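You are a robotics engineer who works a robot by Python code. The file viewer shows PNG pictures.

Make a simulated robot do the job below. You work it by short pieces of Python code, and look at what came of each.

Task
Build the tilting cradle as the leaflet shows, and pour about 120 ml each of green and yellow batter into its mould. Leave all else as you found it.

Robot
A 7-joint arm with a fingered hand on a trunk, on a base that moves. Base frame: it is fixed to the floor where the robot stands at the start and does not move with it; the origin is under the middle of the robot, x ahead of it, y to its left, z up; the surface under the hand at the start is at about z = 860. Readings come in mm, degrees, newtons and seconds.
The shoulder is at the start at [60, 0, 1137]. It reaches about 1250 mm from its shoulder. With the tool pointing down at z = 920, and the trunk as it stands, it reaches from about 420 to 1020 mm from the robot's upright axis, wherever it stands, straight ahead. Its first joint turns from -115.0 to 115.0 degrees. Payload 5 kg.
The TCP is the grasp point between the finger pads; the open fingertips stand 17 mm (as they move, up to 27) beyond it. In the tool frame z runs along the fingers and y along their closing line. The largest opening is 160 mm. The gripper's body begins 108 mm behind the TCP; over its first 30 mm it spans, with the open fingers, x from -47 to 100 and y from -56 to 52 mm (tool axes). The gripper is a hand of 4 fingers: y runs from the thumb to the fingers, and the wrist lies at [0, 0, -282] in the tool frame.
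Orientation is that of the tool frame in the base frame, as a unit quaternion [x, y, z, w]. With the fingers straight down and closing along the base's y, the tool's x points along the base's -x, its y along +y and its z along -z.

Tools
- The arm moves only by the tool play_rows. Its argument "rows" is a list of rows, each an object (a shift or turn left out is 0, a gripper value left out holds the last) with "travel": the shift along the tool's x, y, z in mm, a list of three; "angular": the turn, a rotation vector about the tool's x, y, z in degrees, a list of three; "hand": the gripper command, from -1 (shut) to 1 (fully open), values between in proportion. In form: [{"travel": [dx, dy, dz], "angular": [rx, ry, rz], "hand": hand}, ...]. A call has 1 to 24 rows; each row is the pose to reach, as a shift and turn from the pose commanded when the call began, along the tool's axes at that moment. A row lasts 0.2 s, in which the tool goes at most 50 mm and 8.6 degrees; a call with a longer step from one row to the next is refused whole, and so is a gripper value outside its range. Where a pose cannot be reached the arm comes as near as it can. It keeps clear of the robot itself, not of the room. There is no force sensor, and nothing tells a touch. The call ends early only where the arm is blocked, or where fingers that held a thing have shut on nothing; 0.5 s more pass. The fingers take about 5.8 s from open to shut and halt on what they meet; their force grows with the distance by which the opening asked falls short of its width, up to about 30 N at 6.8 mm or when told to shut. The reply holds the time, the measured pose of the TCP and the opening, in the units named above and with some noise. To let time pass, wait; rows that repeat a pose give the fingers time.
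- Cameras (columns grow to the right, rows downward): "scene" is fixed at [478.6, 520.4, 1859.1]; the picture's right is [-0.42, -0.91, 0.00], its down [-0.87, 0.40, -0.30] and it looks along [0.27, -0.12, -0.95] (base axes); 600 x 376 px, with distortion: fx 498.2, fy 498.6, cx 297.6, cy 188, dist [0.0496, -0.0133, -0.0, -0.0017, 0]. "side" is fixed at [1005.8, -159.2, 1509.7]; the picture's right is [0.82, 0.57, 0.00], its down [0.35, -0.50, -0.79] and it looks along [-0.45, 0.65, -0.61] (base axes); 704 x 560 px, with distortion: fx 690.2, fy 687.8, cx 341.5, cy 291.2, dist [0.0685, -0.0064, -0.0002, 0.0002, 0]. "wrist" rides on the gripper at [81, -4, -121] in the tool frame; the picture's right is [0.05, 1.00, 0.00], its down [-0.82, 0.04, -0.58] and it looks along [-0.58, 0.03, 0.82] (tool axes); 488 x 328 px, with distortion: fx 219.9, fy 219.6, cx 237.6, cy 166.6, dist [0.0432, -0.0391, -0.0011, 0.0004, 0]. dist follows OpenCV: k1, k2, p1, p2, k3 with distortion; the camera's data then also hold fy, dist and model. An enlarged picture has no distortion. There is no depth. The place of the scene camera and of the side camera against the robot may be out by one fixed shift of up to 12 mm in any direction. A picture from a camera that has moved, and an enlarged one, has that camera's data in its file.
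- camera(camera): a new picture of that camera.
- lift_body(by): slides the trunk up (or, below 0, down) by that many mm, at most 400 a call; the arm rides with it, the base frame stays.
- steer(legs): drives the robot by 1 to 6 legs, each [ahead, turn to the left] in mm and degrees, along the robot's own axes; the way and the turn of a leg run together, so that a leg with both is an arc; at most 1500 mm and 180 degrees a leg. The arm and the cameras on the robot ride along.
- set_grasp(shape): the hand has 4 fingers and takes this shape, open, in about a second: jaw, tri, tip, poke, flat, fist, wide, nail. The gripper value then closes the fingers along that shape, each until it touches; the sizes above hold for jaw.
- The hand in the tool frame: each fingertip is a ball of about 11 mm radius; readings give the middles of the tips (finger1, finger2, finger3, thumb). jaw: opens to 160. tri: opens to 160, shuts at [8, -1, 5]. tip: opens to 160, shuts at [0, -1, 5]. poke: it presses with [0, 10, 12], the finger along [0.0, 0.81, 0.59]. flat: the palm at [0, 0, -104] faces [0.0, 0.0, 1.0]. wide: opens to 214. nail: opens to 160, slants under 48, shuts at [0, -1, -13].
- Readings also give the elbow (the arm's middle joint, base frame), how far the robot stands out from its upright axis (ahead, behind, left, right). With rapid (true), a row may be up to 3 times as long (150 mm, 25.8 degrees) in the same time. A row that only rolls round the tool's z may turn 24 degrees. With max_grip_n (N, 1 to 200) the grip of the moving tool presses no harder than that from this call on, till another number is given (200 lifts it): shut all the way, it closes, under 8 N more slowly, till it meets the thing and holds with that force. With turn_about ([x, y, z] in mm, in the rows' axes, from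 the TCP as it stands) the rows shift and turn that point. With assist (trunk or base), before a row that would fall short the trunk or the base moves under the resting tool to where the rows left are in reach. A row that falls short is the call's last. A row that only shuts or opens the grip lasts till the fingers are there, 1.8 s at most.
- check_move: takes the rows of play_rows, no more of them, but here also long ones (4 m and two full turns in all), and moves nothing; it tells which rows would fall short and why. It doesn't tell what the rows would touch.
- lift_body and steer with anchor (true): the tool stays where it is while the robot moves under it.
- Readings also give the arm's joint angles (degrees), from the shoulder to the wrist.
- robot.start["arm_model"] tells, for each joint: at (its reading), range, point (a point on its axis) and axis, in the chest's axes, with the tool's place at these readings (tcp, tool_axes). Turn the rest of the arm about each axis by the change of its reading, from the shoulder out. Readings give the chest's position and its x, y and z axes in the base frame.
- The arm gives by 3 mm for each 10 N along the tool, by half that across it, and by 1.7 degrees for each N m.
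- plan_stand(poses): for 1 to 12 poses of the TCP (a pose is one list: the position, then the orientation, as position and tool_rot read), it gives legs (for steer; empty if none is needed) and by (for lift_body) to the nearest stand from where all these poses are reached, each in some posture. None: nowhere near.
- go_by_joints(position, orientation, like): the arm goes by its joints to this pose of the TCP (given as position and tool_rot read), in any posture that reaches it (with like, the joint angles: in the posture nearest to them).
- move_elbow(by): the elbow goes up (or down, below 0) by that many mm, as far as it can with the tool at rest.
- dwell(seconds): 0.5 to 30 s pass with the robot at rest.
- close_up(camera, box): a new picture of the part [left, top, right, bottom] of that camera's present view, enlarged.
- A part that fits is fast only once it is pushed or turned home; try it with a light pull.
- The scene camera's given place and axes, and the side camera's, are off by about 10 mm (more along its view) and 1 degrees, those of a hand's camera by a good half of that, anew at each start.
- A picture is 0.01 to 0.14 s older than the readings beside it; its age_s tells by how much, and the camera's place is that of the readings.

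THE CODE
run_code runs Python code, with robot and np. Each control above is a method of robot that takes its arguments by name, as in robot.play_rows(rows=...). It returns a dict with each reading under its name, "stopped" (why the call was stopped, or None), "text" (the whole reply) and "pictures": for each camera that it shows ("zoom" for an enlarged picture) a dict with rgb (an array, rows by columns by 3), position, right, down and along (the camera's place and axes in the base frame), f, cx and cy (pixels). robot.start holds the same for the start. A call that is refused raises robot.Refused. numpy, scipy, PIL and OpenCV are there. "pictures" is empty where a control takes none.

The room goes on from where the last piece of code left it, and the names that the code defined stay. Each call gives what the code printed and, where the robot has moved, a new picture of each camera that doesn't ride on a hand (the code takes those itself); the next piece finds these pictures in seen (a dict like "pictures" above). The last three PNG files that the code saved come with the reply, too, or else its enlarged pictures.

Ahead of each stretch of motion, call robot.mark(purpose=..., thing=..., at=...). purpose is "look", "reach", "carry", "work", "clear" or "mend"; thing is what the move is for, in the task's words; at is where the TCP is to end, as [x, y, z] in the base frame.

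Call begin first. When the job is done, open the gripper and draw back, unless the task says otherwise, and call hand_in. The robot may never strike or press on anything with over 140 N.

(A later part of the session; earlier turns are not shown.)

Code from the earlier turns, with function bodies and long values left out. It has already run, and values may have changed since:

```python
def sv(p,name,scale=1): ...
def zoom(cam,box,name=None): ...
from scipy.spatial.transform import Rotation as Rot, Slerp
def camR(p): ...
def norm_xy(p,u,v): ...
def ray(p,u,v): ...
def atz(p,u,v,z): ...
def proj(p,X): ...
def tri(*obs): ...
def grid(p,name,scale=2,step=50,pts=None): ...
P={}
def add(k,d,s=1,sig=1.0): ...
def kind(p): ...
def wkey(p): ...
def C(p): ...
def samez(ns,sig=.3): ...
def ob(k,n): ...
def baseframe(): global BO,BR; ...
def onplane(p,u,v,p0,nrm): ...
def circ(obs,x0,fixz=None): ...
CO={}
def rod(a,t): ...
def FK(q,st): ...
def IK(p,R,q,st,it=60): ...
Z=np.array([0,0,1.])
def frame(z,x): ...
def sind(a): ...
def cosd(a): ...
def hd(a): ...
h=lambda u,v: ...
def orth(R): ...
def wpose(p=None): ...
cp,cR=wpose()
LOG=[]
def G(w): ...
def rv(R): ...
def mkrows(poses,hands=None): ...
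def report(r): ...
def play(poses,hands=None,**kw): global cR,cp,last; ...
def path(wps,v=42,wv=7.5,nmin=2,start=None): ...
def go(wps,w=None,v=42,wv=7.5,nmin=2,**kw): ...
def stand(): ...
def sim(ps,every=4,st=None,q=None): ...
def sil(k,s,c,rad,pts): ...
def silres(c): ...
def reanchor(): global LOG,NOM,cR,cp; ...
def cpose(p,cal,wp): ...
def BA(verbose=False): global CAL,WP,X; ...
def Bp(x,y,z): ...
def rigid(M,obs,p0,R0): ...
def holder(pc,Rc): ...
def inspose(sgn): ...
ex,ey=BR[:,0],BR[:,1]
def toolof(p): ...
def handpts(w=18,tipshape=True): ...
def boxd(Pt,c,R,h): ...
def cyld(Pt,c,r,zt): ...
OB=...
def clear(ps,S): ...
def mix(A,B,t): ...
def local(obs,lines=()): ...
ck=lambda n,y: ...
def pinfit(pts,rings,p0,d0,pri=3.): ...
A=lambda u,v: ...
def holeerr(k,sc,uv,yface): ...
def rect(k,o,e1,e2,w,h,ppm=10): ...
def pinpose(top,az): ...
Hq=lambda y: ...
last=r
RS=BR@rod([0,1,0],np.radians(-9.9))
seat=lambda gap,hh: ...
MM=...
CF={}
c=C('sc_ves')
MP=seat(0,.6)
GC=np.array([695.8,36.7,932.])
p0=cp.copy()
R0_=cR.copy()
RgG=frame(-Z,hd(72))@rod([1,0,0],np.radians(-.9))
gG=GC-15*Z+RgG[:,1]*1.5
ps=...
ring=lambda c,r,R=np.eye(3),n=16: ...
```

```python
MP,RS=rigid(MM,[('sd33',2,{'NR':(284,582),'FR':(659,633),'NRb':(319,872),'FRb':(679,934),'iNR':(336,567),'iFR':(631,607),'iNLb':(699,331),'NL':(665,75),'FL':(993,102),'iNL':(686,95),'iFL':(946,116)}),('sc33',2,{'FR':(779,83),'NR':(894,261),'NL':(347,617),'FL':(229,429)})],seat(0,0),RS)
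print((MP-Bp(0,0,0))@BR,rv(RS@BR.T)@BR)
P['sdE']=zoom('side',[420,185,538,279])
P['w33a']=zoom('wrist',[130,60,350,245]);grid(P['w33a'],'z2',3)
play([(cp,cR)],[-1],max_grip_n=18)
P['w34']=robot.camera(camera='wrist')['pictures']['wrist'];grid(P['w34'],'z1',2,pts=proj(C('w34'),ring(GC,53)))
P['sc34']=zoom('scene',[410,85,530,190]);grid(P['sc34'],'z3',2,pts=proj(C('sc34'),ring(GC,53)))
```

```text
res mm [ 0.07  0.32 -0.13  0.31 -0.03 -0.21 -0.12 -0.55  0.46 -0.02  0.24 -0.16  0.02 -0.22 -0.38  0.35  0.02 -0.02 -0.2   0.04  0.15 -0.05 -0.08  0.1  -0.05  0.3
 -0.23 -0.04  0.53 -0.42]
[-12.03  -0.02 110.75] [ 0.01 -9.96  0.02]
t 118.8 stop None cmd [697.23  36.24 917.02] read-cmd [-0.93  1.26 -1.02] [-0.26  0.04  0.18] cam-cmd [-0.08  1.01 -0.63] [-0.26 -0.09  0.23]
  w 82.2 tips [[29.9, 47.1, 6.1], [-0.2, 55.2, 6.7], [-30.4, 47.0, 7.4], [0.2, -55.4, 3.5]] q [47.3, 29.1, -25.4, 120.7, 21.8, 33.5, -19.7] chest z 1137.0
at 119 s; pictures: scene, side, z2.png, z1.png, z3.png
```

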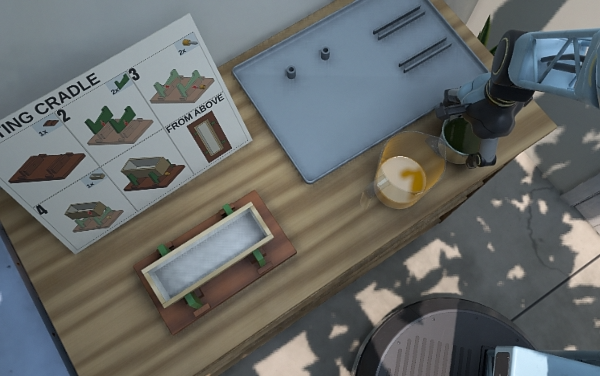

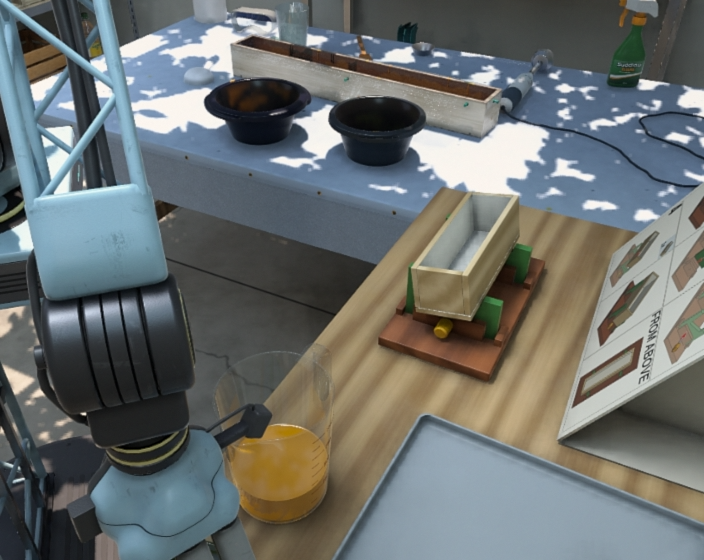

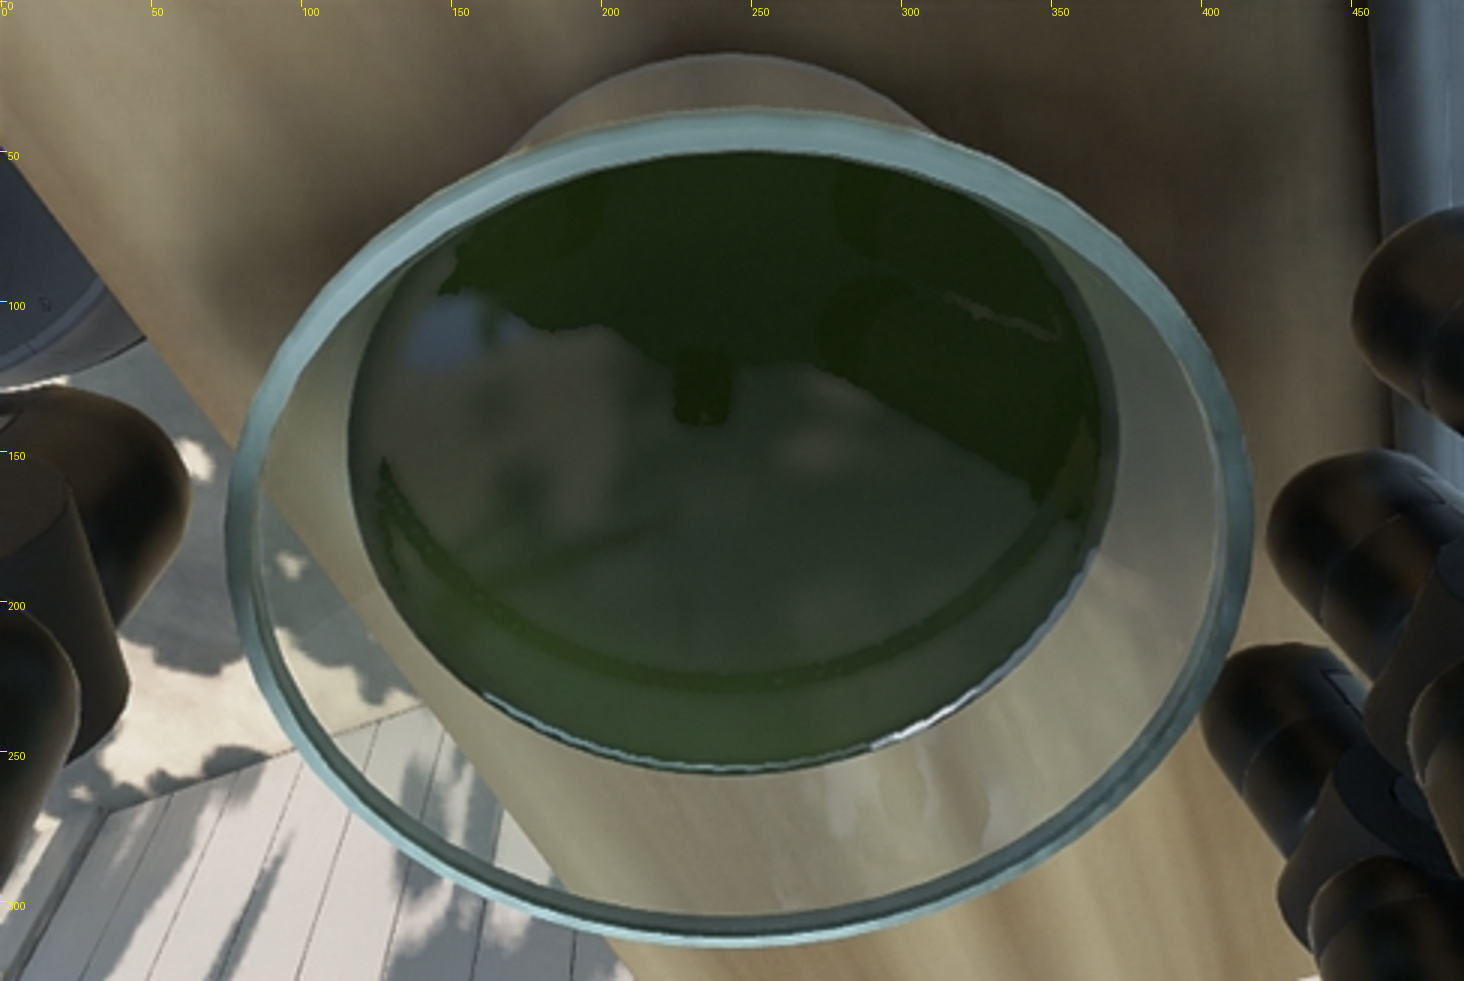

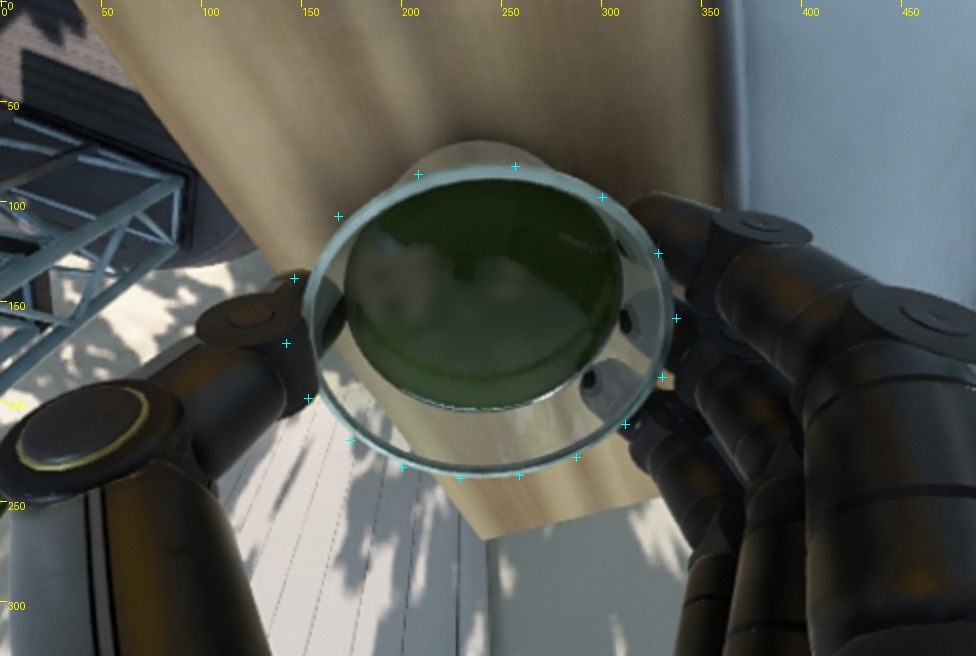

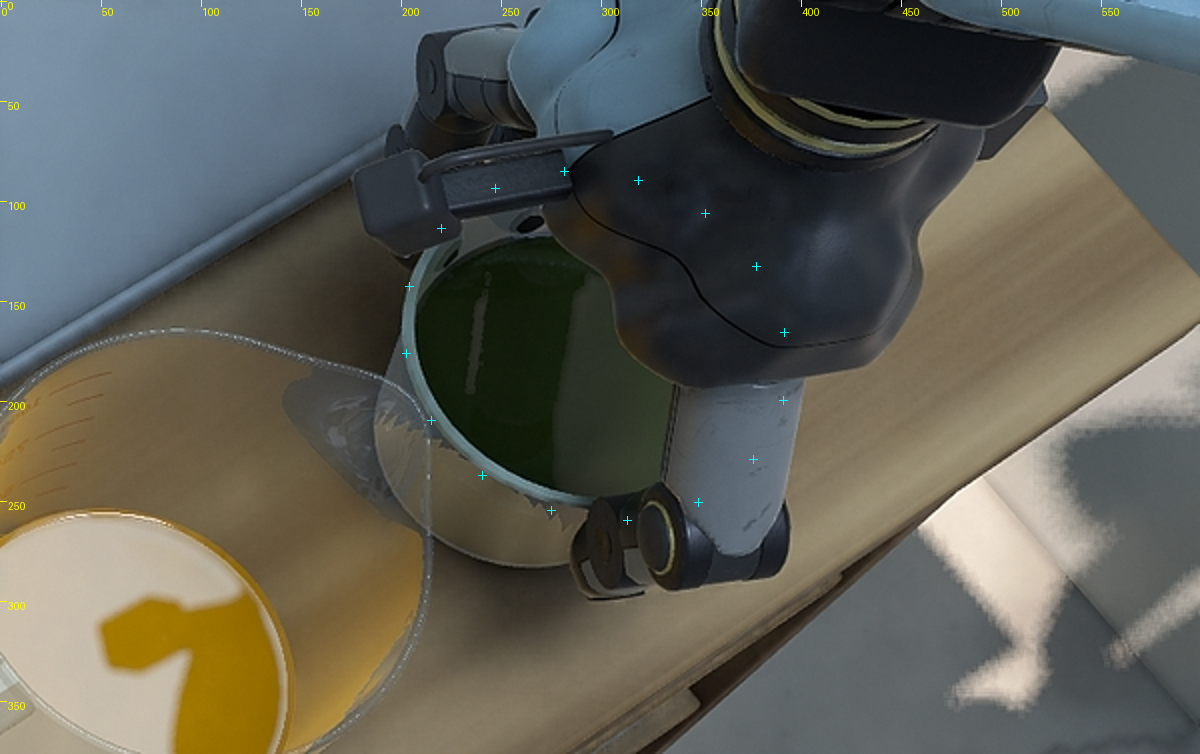

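```python
robot.mark(purpose='carry',thing='cup of green batter',at=Bp(-10,-35,190).tolist())
go([(gG+[4,0,40],RgG)],v=14,max_grip_n=10)
P['w35']=zoom('wrist',[130,60,350,245]);grid(P['w35'],'z2',3)
P['sc35']=zoom('scene',[410,75,530,180]);grid(P['sc35'],'z3',2,pts=proj(C('sc35'),ring(GC+[4,0,40],53)))
```

```text
t 120.1 stop None cmd [701.23  36.24 957.02] read-cmd [-0.23  0.06  0.28] [-0.26  0.04  0.18] cam-cmd [-1.12  1.1   0.79] [-0.16  0.05  0.26]
  w 82.8 tips [[30.5, 46.5, 7.0], [-0.2, 55.2, 6.7], [-29.1, 46.1, 5.5], [-0.1, -57.0, 4.0]] q [45.3, 25.7, -27.8, 119.3, 18.9, 38.2, -17.0] chest z 1137.0
at 120 s; pictures: scene, side, z2.png, z3.png
```

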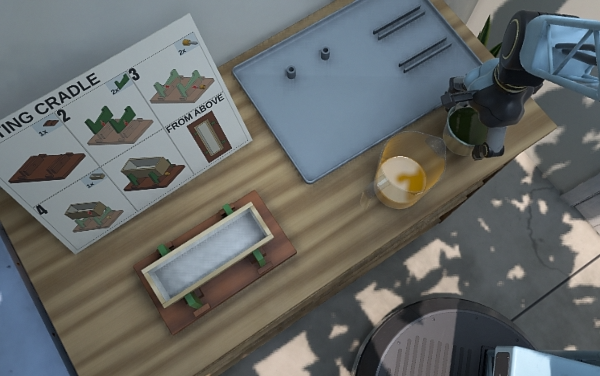

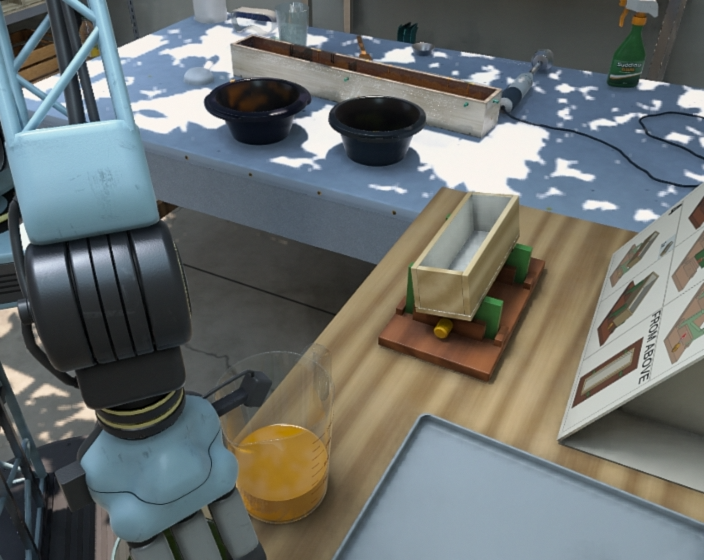

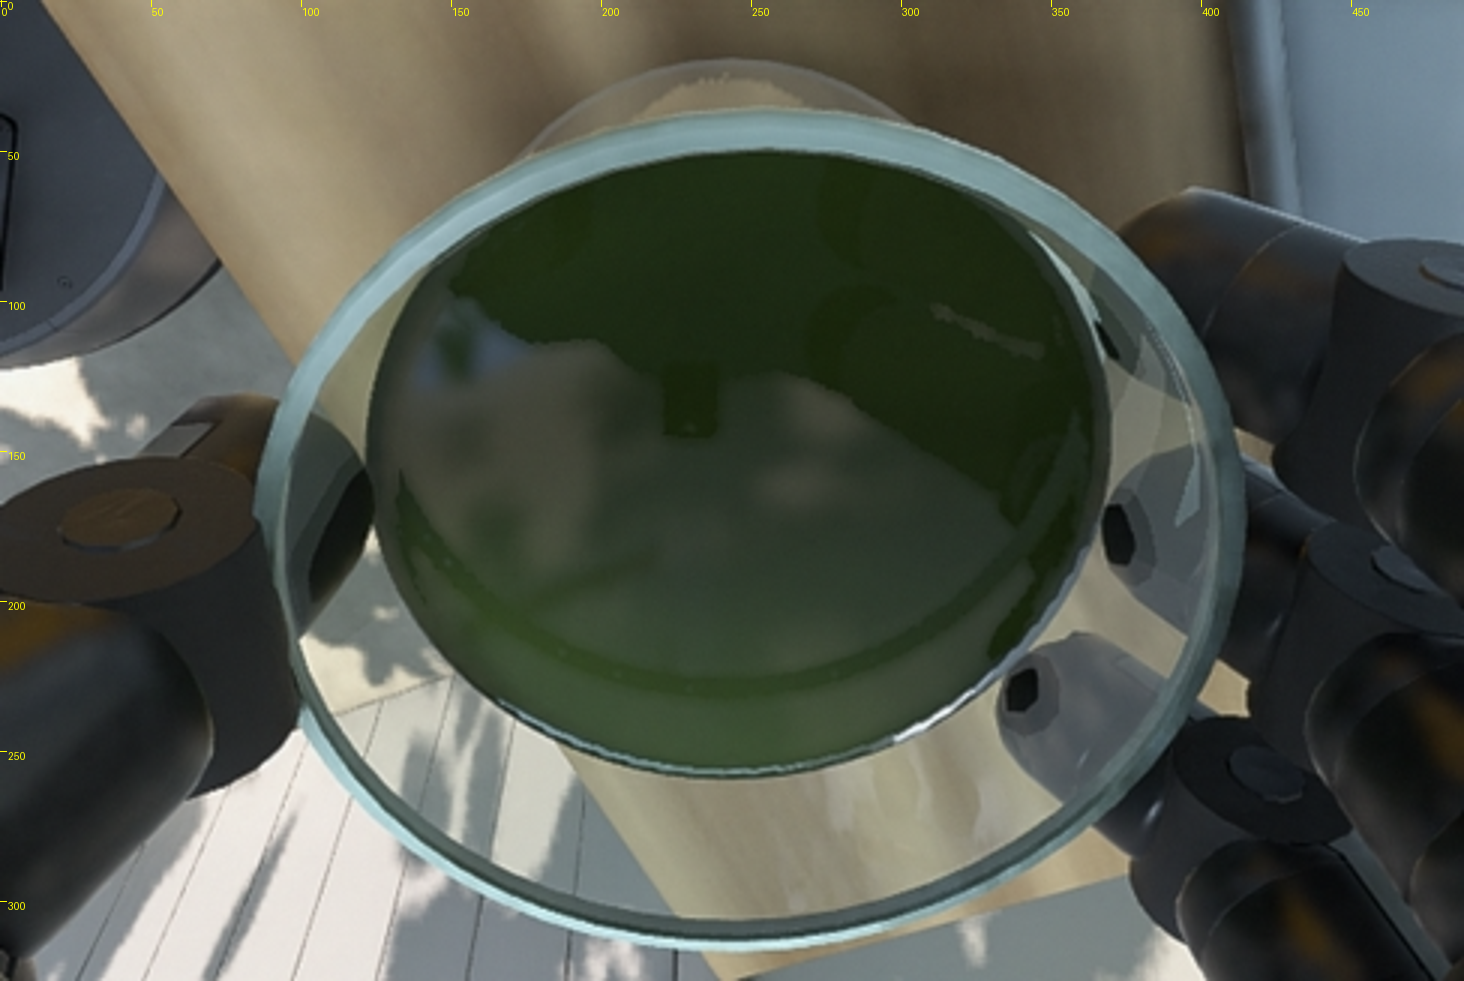

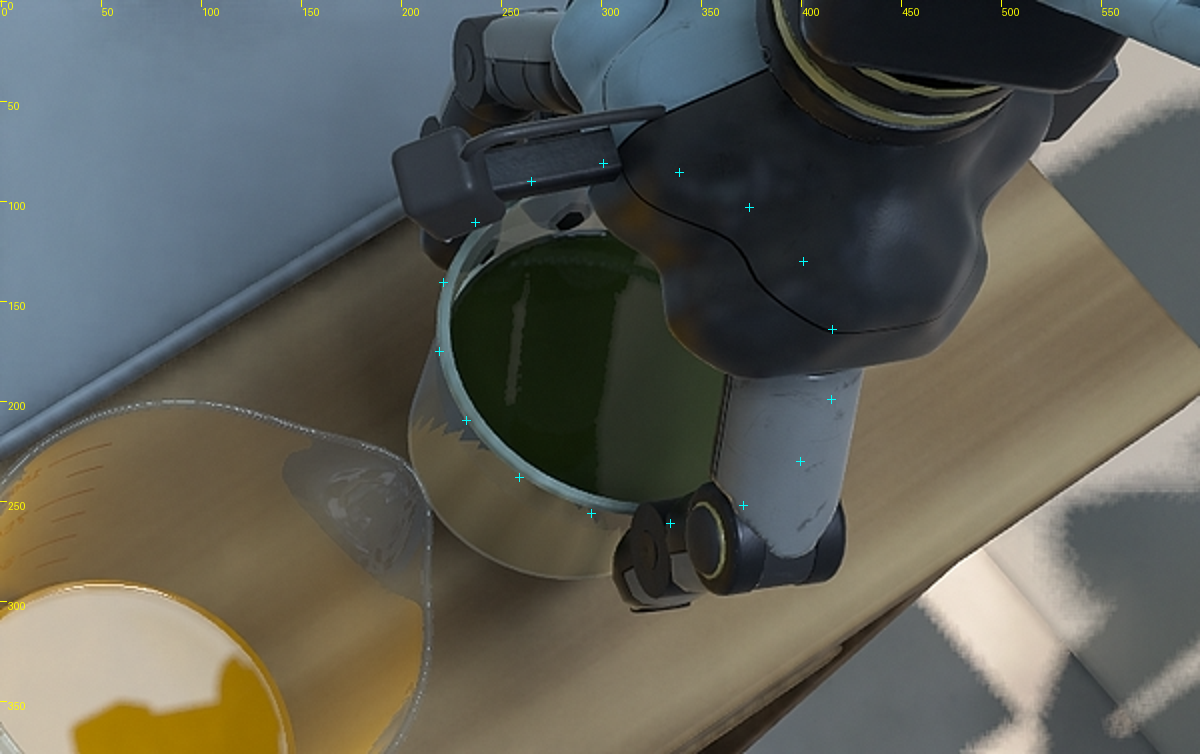

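```python
def cone(r0,r1,Hh,d=1.):
    x,y,z=np.meshgrid(np.arange(-r1,r1,d)+d/2,np.arange(-r1,r1,d)+d/2,np.arange(-Hh,0,d)+d/2,indexing='ij');m=np.hypot(x,y)<r1+(r1-r0)*z/Hh
    return np.c_[x[m],y[m],z[m]]
VG=cone(41.3,50.2,65);print('V0',(VG[:,2]<-27.5).sum()/1e3)
keep=lambda V,lip,th,hd_=0:((-(V[:,0]-lip[0])*sind(th)+(V[:,2]-lip[1])*cosd(th))<hd_).sum()/1e3
print([(t,round(keep(VG,(50.5,0),t))) for t in range(24,62,2)])
tp,tR=toolof('w33');RG0=frame(Z,hd(72));aG=(GC+RG0@[51.5,-1,0]-tp)@tR;BG=RG0.T@RgG;print(aG)
def cupR(th): return frame(Z,ey)@rod([0,1,0],np.radians(th))
def gpour(th,lx=-10,ly=15,dz=0):
    R=cupR(th)@BG;lip=Bp(lx,ly,0);lip[2]=1003+70*cosd(th)-9*sind(th)+dz
    return lip-R@aG,R
Sg=np.array([np.r_[(q-tp)@tR,1] for q in np.r_[ring(GC,53),ring(GC-70*Z,43)]])
del OB['glass']
def path2(wps,v=30,wv=4,ramp=4,start=None):
    d=path(wps,v/8,wv/8,start=start);d=[start or (cp,cR)]+d
    c=np.r_[0,np.cumsum([max(np.linalg.norm(b[0]-a[0])/v,np.linalg.norm(rv(a[1].T@b[1]))/wv,1e-6) for a,b in zip(d,d[1:])])]
    n=2
    while True:
        k=np.arange(n);sp=np.minimum(1,np.minimum((k+.7)/ramp,(n-k-.3)/ramp))
        if sp.sum()>=c[-1]: break
        n+=1
    u=np.clip(np.cumsum(sp)/sp.sum()*c[-1],0,c[-1]);sl=Slerp(c,Rot.from_matrix([x[1] for x in d]));pp=np.array([x[0] for x in d])
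    return [(np.array([np.interp(t,c,pp[:,i]) for i in range(3)]),sl(t).as_matrix()) for t in u]
R0g=gpour(0)[1];print(gpour(0)[0],gpour(22)[0],gpour(52)[0])
ps=path2([([770,65,1020],RgG),([825,200,1070],mix(RgG,R0g,.4)),([780,400,1085],mix(RgG,R0g,.85)),gpour(0,ly=8,dz=14),gpour(22,dz=4)],v=38,wv=4.5)
clear(ps+[gpour(t) for t in range(25,60,5)],np.r_[handpts(92,False),Sg]);print(len(ps),robot.check_move(rows=mkrows(ps[1::2]+[gpour(t) for t in (30,40,50,58)]))['text'])
pp_=np.array([cp,cp]+[p for p,R in ps]);print('acc',np.linalg.norm(np.diff(pp_,2,axis=0),axis=1).max()/40)
```

```text
V0 223.586
[(24, 266), (26, 252), (28, 238), (30, 223), (32, 208), (34, 193), (36, 177), (38, 161), (40, 147), (42, 133), (44, 120), (46, 108), (48, 97), (50, 86), (52, 77), (54, 68), (56, 60), (58, 52), (60, 45)]
[ 49.93   1.63 -15.44]
[ 691.37  558.93 1057.54] [ 691.66  556.79 1068.9 ] [ 690.44  565.87 1068.83]
   jug (37, 5, [0.0, -59.0, 4.0])
   table (43, 0, [-42.0, 12.0, 55.0])
   ch1 (47, 32, [42.0, 3.0, 55.0])
   mould (11, 26, [37.0, 19.0, 55.0])
26 every row is in reach
fingertips at the last pose, as now bent (base frame): [[735.0, 586.0, 1038.0], [745.0, 571.0, 1063.0], [739.0, 555.0, 1089.0], [634.0, 557.0, 1064.0]]
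acc 0.7266089765200328
at 120 s; pictures: scene, side
```

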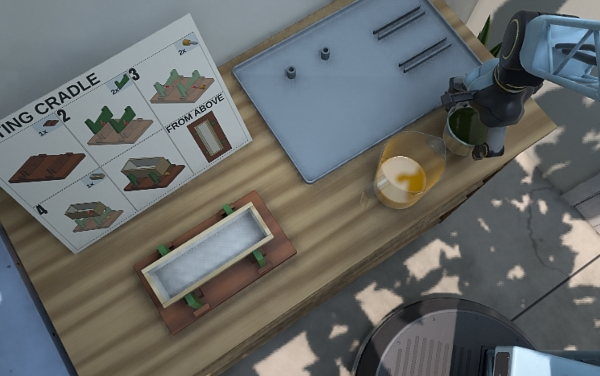

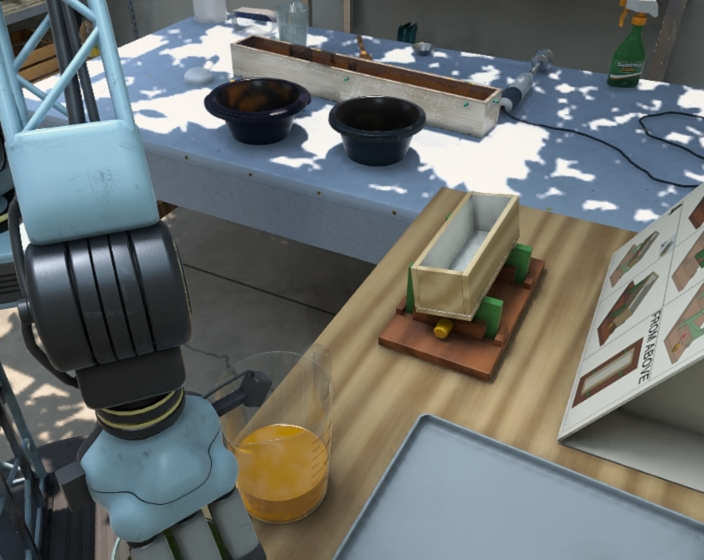

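```python
ps=path2([([770,65,1020],RgG),([825,200,1070],mix(RgG,R0g,.4)),([780,400,1085],mix(RgG,R0g,.85)),gpour(0,ly=8,dz=14),gpour(20,dz=4)],v=41,wv=5.2);print(len(ps))
robot.mark(purpose='carry',thing='cup of green batter',at=ps[-1][0].tolist())
play(ps)
W=np.array(list(MM.values()))@RS.T+MP
def plumb(k,a):
    t,R=toolof(k);l=t+R@a;print('lip',(l-Bp(0,0,0))@BR,l[2]);return np.array([l-Z*z for z in range(0,int(l[2]-930),25)])
P['w36']=robot.camera(camera='wrist')['pictures']['wrist'];pl=plumb('w36',aG);grid(P['w36'],'z1',2,pts=proj(C('w36'),np.r_[W,pl]))
P['sd36']=zoom('side',[370,130,600,330]);grid(P['sd36'],'z2',2,pts=proj(C('sd36'),pl))
```

```text
24
t 125.5 stop None cmd [ 691.68  556.67 1072.25] read-cmd [-0.38  0.43 -1.15] [-0.08  0.18 -0.02] cam-cmd [-0.53  1.01  0.58] [-0.15  0.15  0.12]
  w 82.9 tips [[30.8, 46.0, 6.0], [-0.2, 55.2, 6.7], [-29.1, 46.1, 5.5], [-0.1, -57.0, 4.0]] q [-7.8, 28.9, -22.9, 97.1, -7.6, 65.6, 33.2] chest z 1136.9
lip [-10.5   16.06 192.33] 1070.1600098341057
at 125 s; pictures: scene, side, z1.png, z2.png
```

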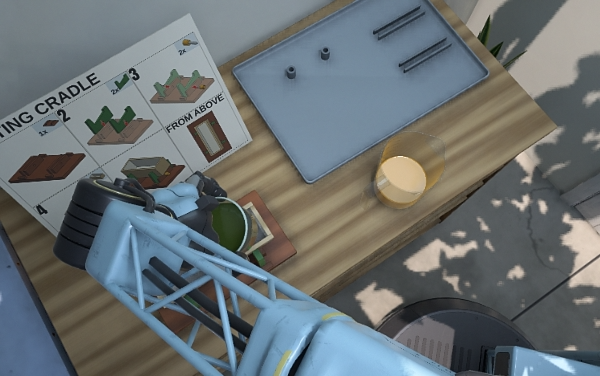

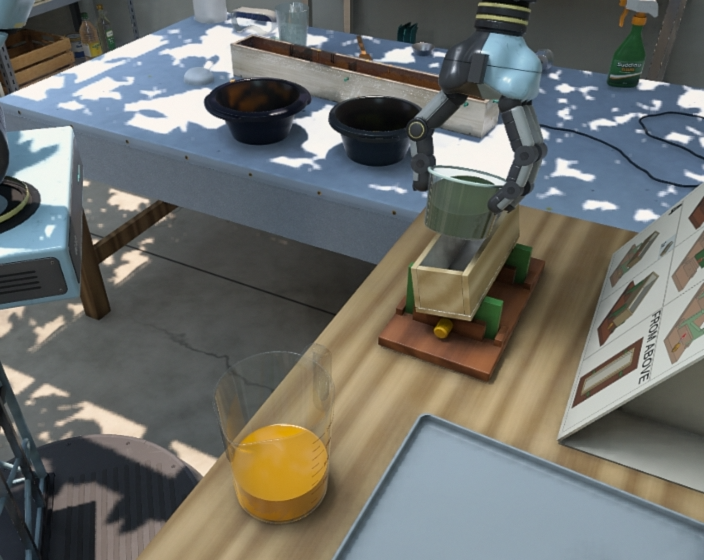

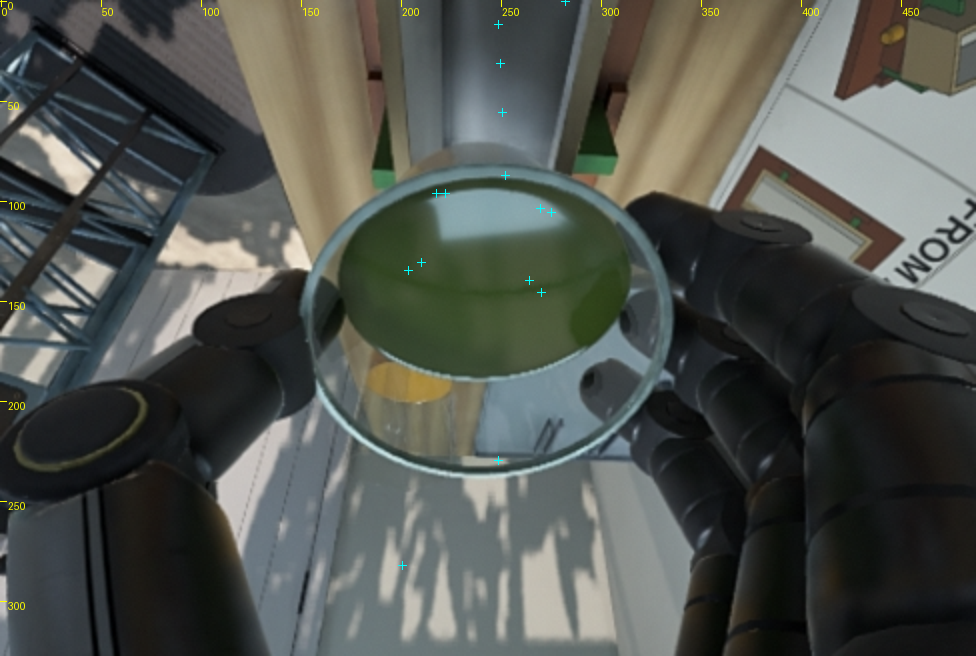

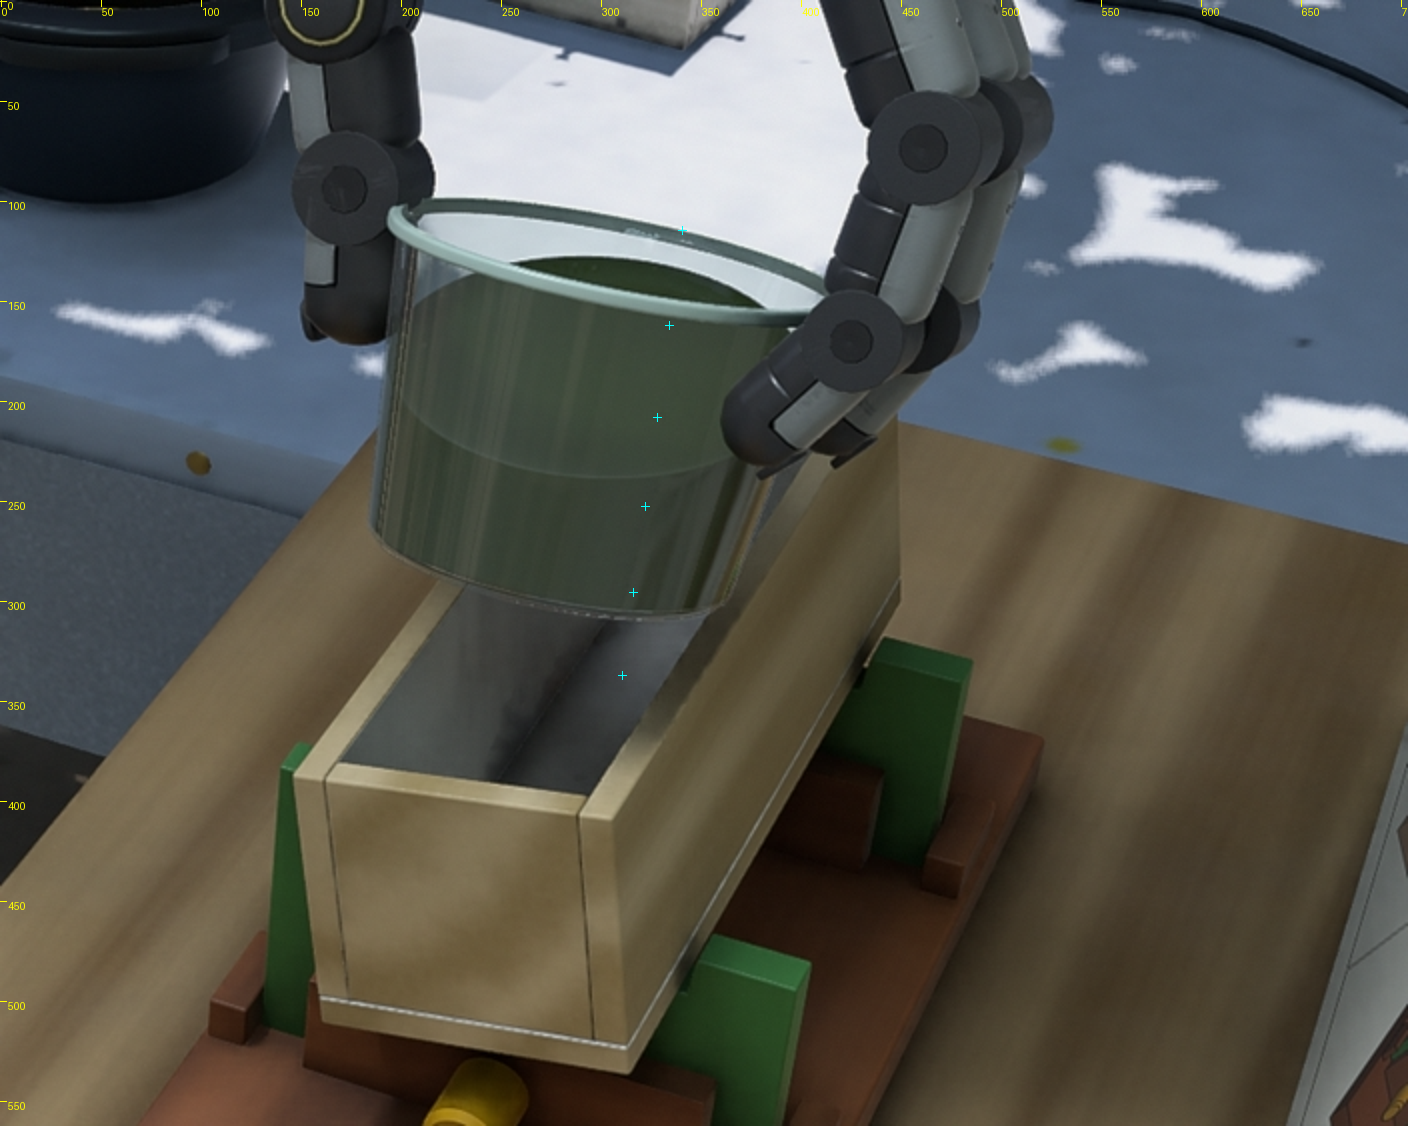

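```python
robot.mark(purpose='work',thing='green batter into the mould',at=gpour(47)[0].tolist())
ths=[22,25,28]+list(np.arange(29.5,41.1,.9))
play([gpour(t,dz=-2) for t in ths])
P['w37']=robot.camera(camera='wrist')['pictures']['wrist'];grid(P['w37'],'z1',2)
P['sd37']=zoom('side',[400,190,518,284]);grid(P['sd37'],'z2',2)
print(ths[-1])
```

```text
t 129.2 stop None cmd [ 691.13  560.76 1069.07] read-cmd [ 0.07  1.14 -0.07] [0.11 0.15 0.18] cam-cmd [-0.28  0.52  1.05] [-0.09  0.1   0.25]
  w 82.8 tips [[30.8, 46.0, 6.0], [-0.2, 55.2, 6.7], [-29.1, 46.1, 5.5], [-0.1, -57.0, 4.0]] q [-14.7, 38.1, -26.3, 90.1, -17.9, 78.2, 39.9] chest z 1136.9
40.29999999999998
at 130 s; pictures: scene, side, z1.png, z2.png
```

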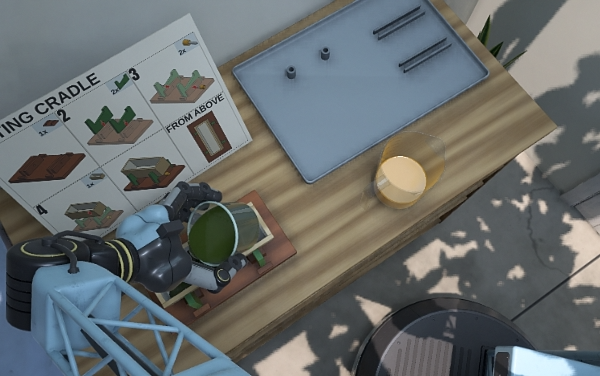

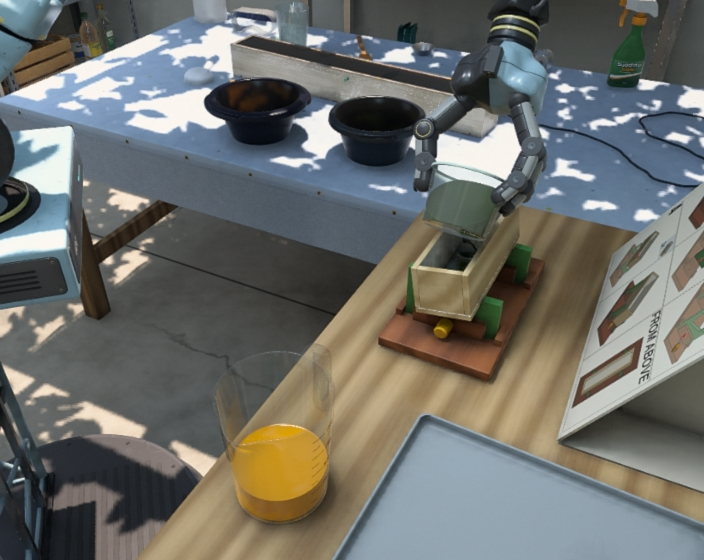

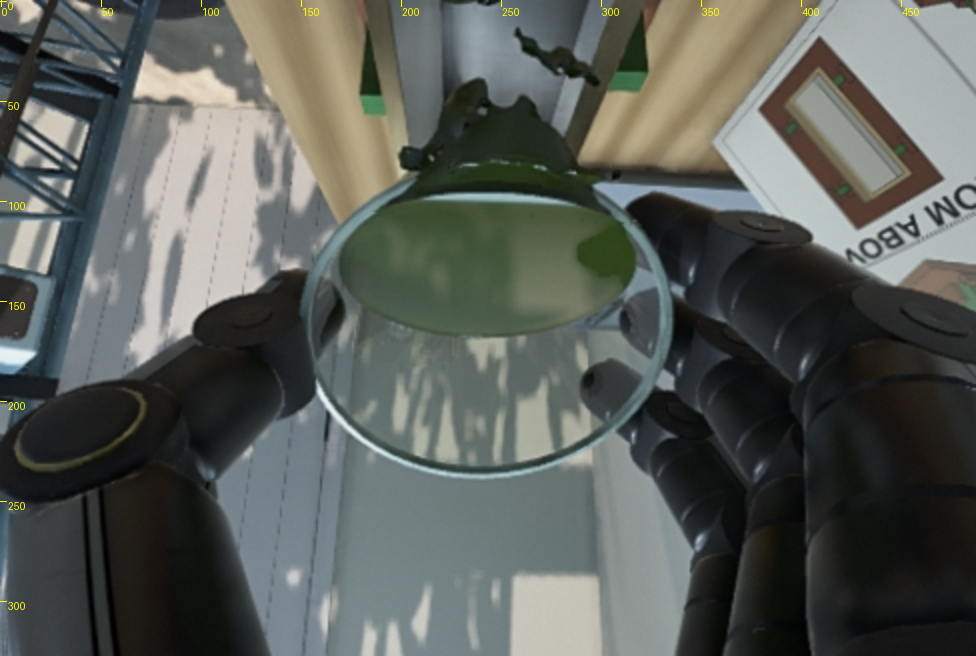

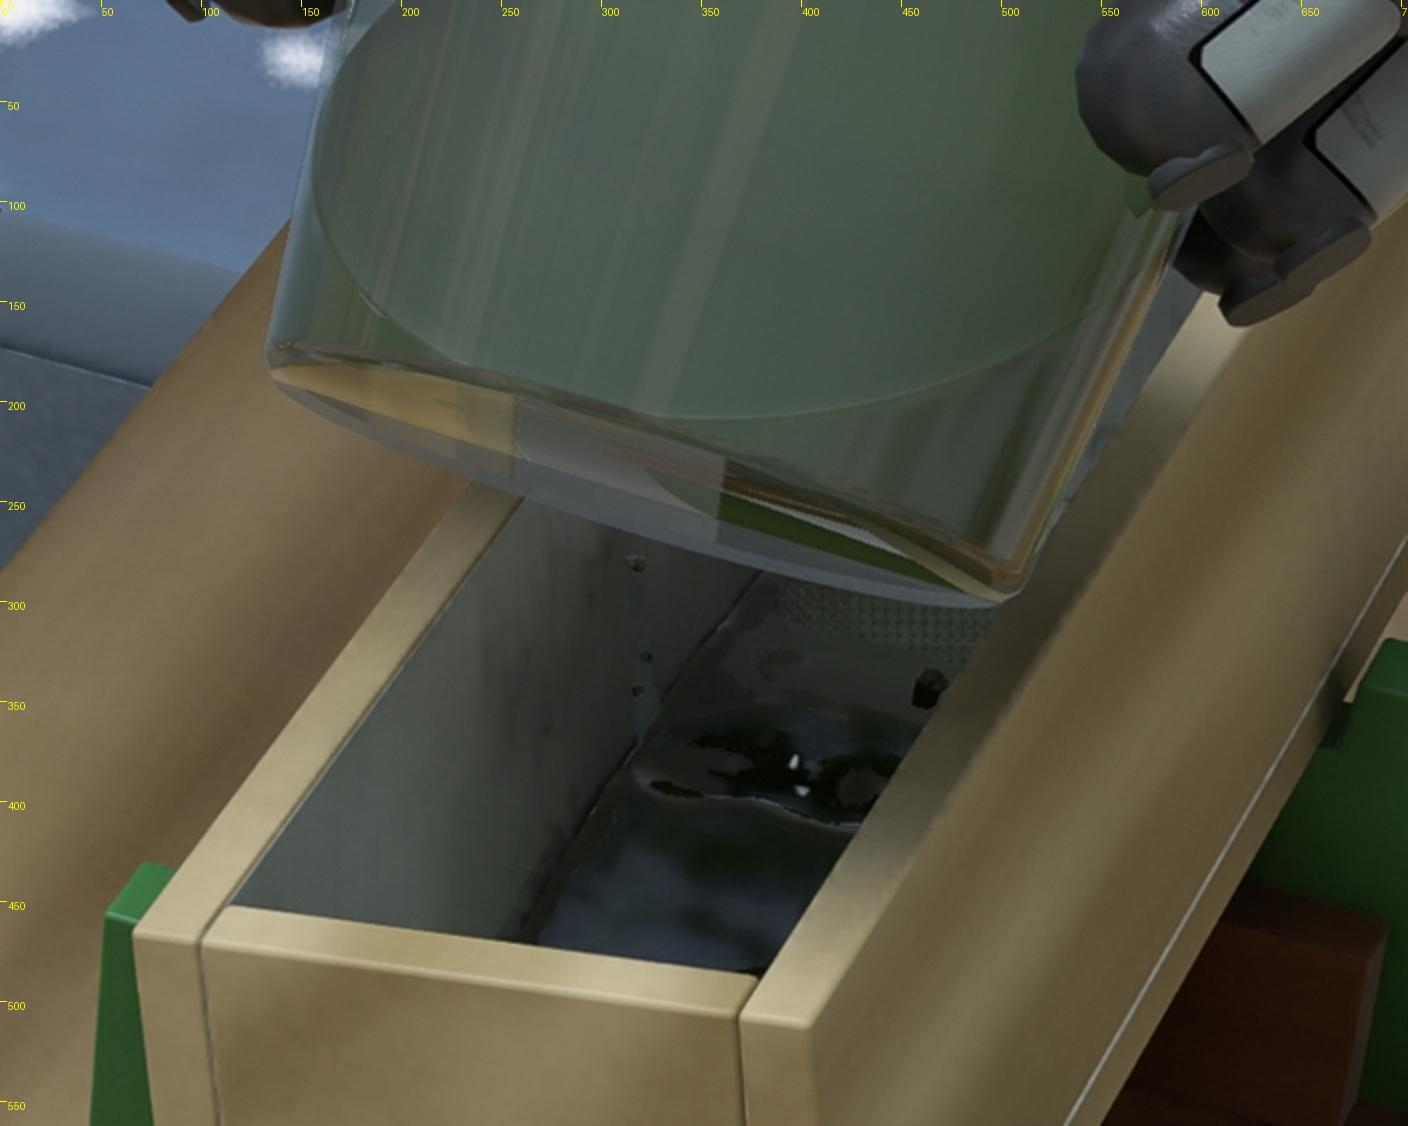

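```python
import time
time.sleep(1.5)
def bright(p,g=.55):
    q=dict(p);q['rgb']=(255*(p['rgb']/255.)**g).astype(np.uint8);return q
def lvl(V):
    # height of the liquid on the low wall, along the wall, for V ml
    Wd,Ln,t=59.6,203.8,np.tan(np.radians(10));a=V*1e3/Ln
    return np.sqrt(2*a*t) if a<Wd*Wd*t/2 else a/Wd+Wd*t/2
def marks(Vs,ys): return np.array([MP+RS@[-29.8,y,-60.3+lvl(V)] for V in Vs for y in ys])
P['w38']=robot.camera(camera='wrist')['pictures']['wrist'];grid(bright(P['w38'],.8),'z1',2)
P['sd38']=zoom('side',[400,190,518,284]);grid(bright(P['sd38']),'z2',2,pts=proj(C('sd38'),marks([0,60,120,180],[-10,30])))
P['sc38']=zoom('scene',[160,185,305,310]);grid(bright(P['sc38'],.8),'z3',2)
```

```text
at 134 s; pictures: z1.png, z2.png, z3.png
```

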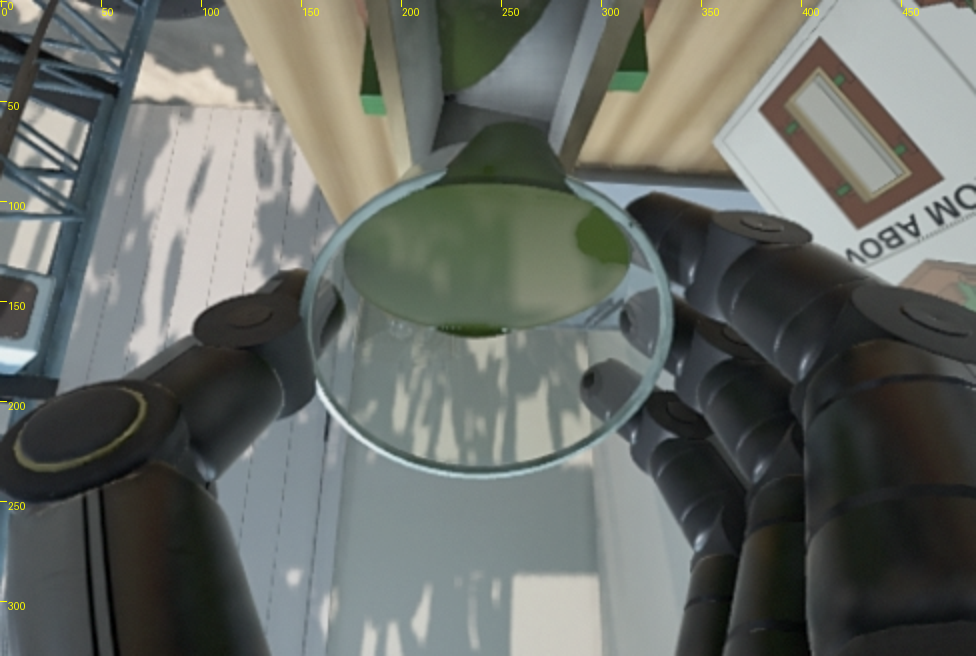

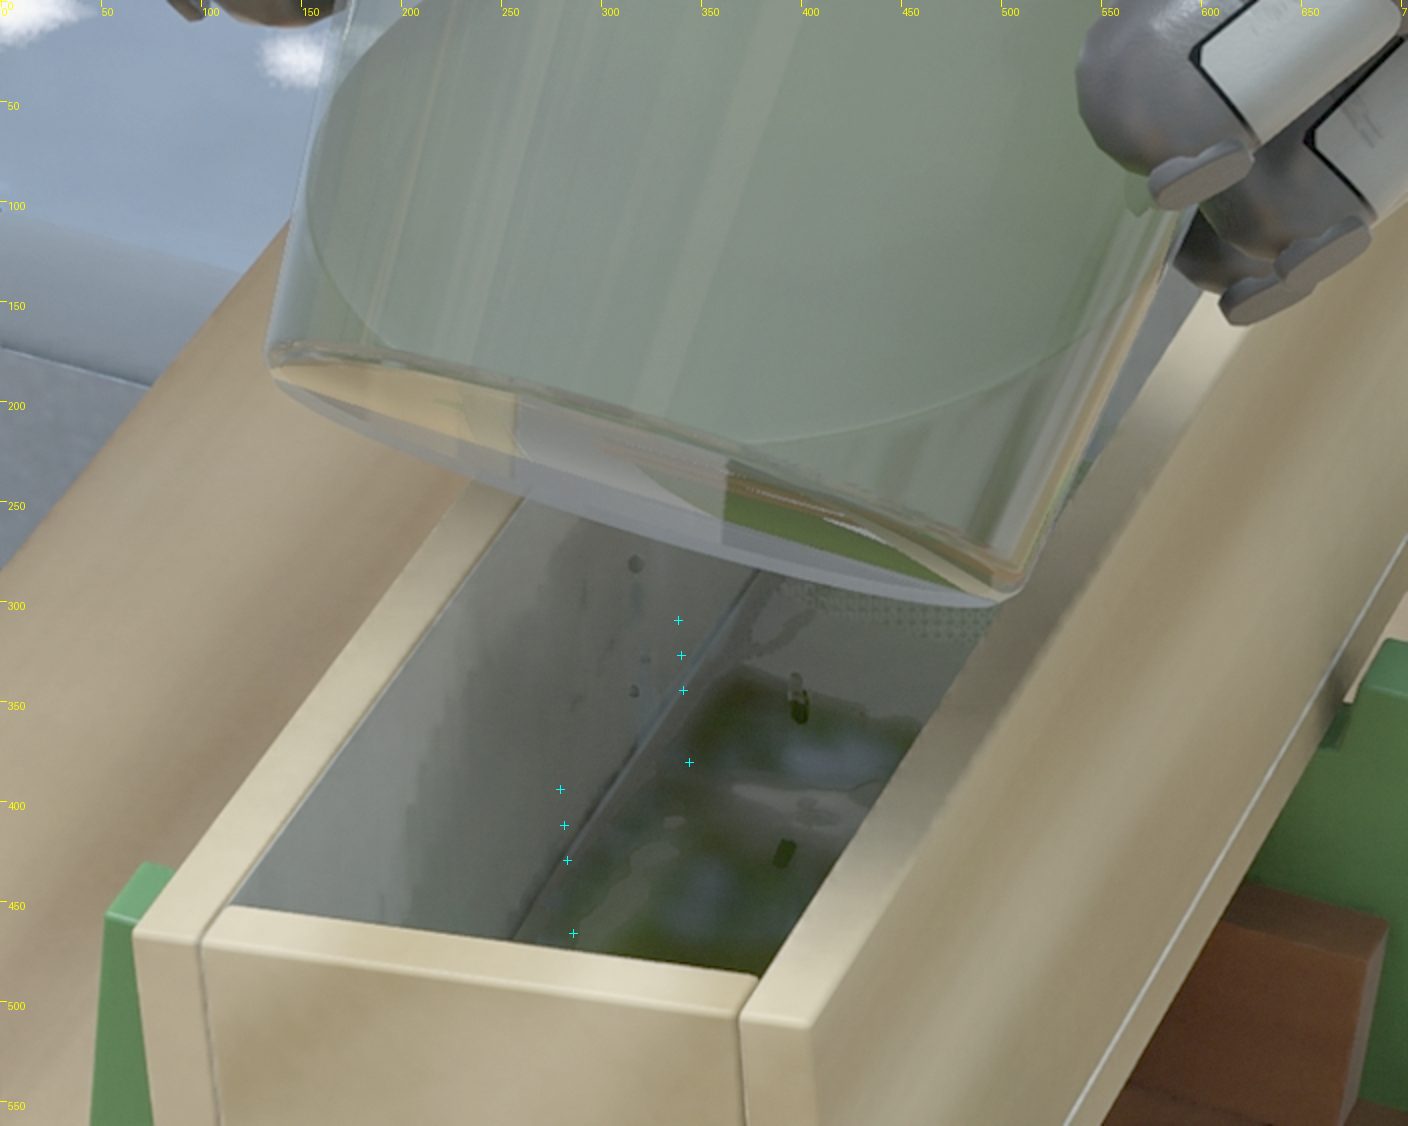

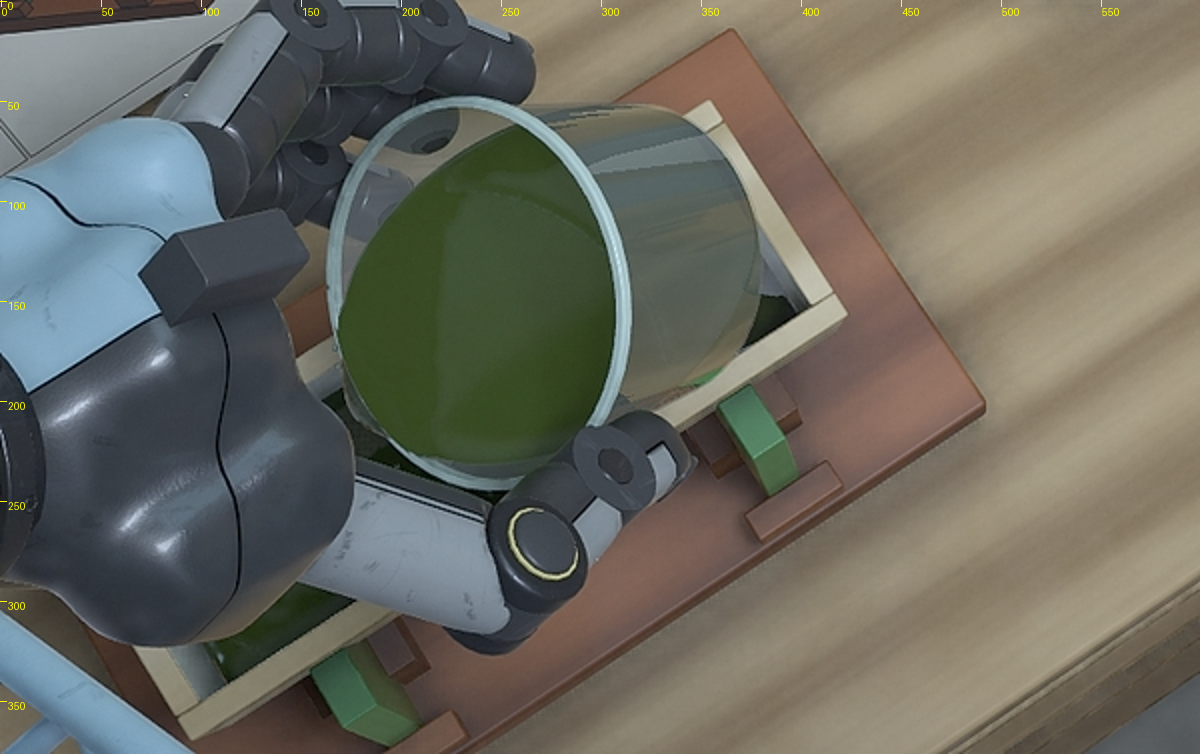

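```python
tp,tR=toolof('w33');RGt=tR.T@RG0
# rim centre in the tool frame, from the inner rim edge in the held picture
def tray(k,s,uv):
    t,R=toolof(k);o,d=ray(C(k),(uv[0]+.5)/s-.5,(uv[1]+.5)/s-.5);return (o-t)@R,d@R
oG=(GC-tp)@tR
def cupvol(k,s,uvs,r1=50.2,r0=41.3,Hh=65):
    t,R=toolof(k);up=(R@RGt)[2];out=[]
    for uv in uvs:
        o,d=tray(k,s,uv);o=(o-oG)@RGt;d=d@RGt;kk=(r1-r0)/Hh
        A_=d[0]**2+d[1]**2-(kk*d[2])**2;B_=2*(o[0]*d[0]+o[1]*d[1]-(r1+kk*o[2])*kk*d[2]);C_=o[0]**2+o[1]**2-(r1+kk*o[2])**2
        q=o+d*np.roots([A_,B_,C_]).real.max();out.append(q)
        print(k,q,'tilt',np.degrees(np.arccos(up[2])).round(1),'head',((q-[50.2,0,0])@up).round(1),'V',(1/(1+np.exp((VG@up-q@up)/.3))).sum().round()/1e3)
for k,uv in [('w33a',(735,937)),('w33a',(750,151)),('w35',(735,941)),('w35',(760,149))]:
    o,d=tray(k,3,uv);o=(o-oG)@RGt;d=d@RGt;print(k,o-d*o[2]/d[2])
cupvol('w33a',3,[(725,774),(348,440),(1120,440)])
cupvol('w35',3,[(725,780)])
cupvol('w36',2,[(483,380)]);cupvol('w37',2,[(480,337)]);cupvol('w38',2,[(480,329),(420,321),(540,323)])
P['w39']=zoom('wrist',[160,65,330,180]);grid(bright(P['w39'],.8),'z1',3)
```

```text
w33a [-49.98  -2.06   0.  ]
w33a [50.72  2.87  0.  ]
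w35 [-50.81  -2.11   0.  ]
w35 [50.92  2.07  0.  ]
w33a [-46.61  -1.04 -26.13] tilt 0.0 head -26.1 V 236.359
w33a [  8.76  46.14 -23.63] tilt 0.0 head -23.6 V 253.431
w33a [ 11.79 -45.18 -25.62] tilt 0.0 head -25.6 V 239.728
w35 [-46.76  -1.03 -25.05] tilt 0.1 head -25.3 V 243.04
w36 [-44.26  -3.56 -42.33] tilt 19.8 head -7.8 V 237.548
w37 [-40.75  -2.69 -68.37] tilt 40.1 head 6.3 V 196.706
w38 [-40.    -2.77 -73.82] tilt 40.1 head 1.6 V 159.914
w38 [-32.56  24.81 -67.68] tilt 40.1 head 1.5 V 158.972
w38 [-29.63 -28.74 -65.18] tilt 40.1 head 1.6 V 159.568
at 137 s; pictures: z1.png
```

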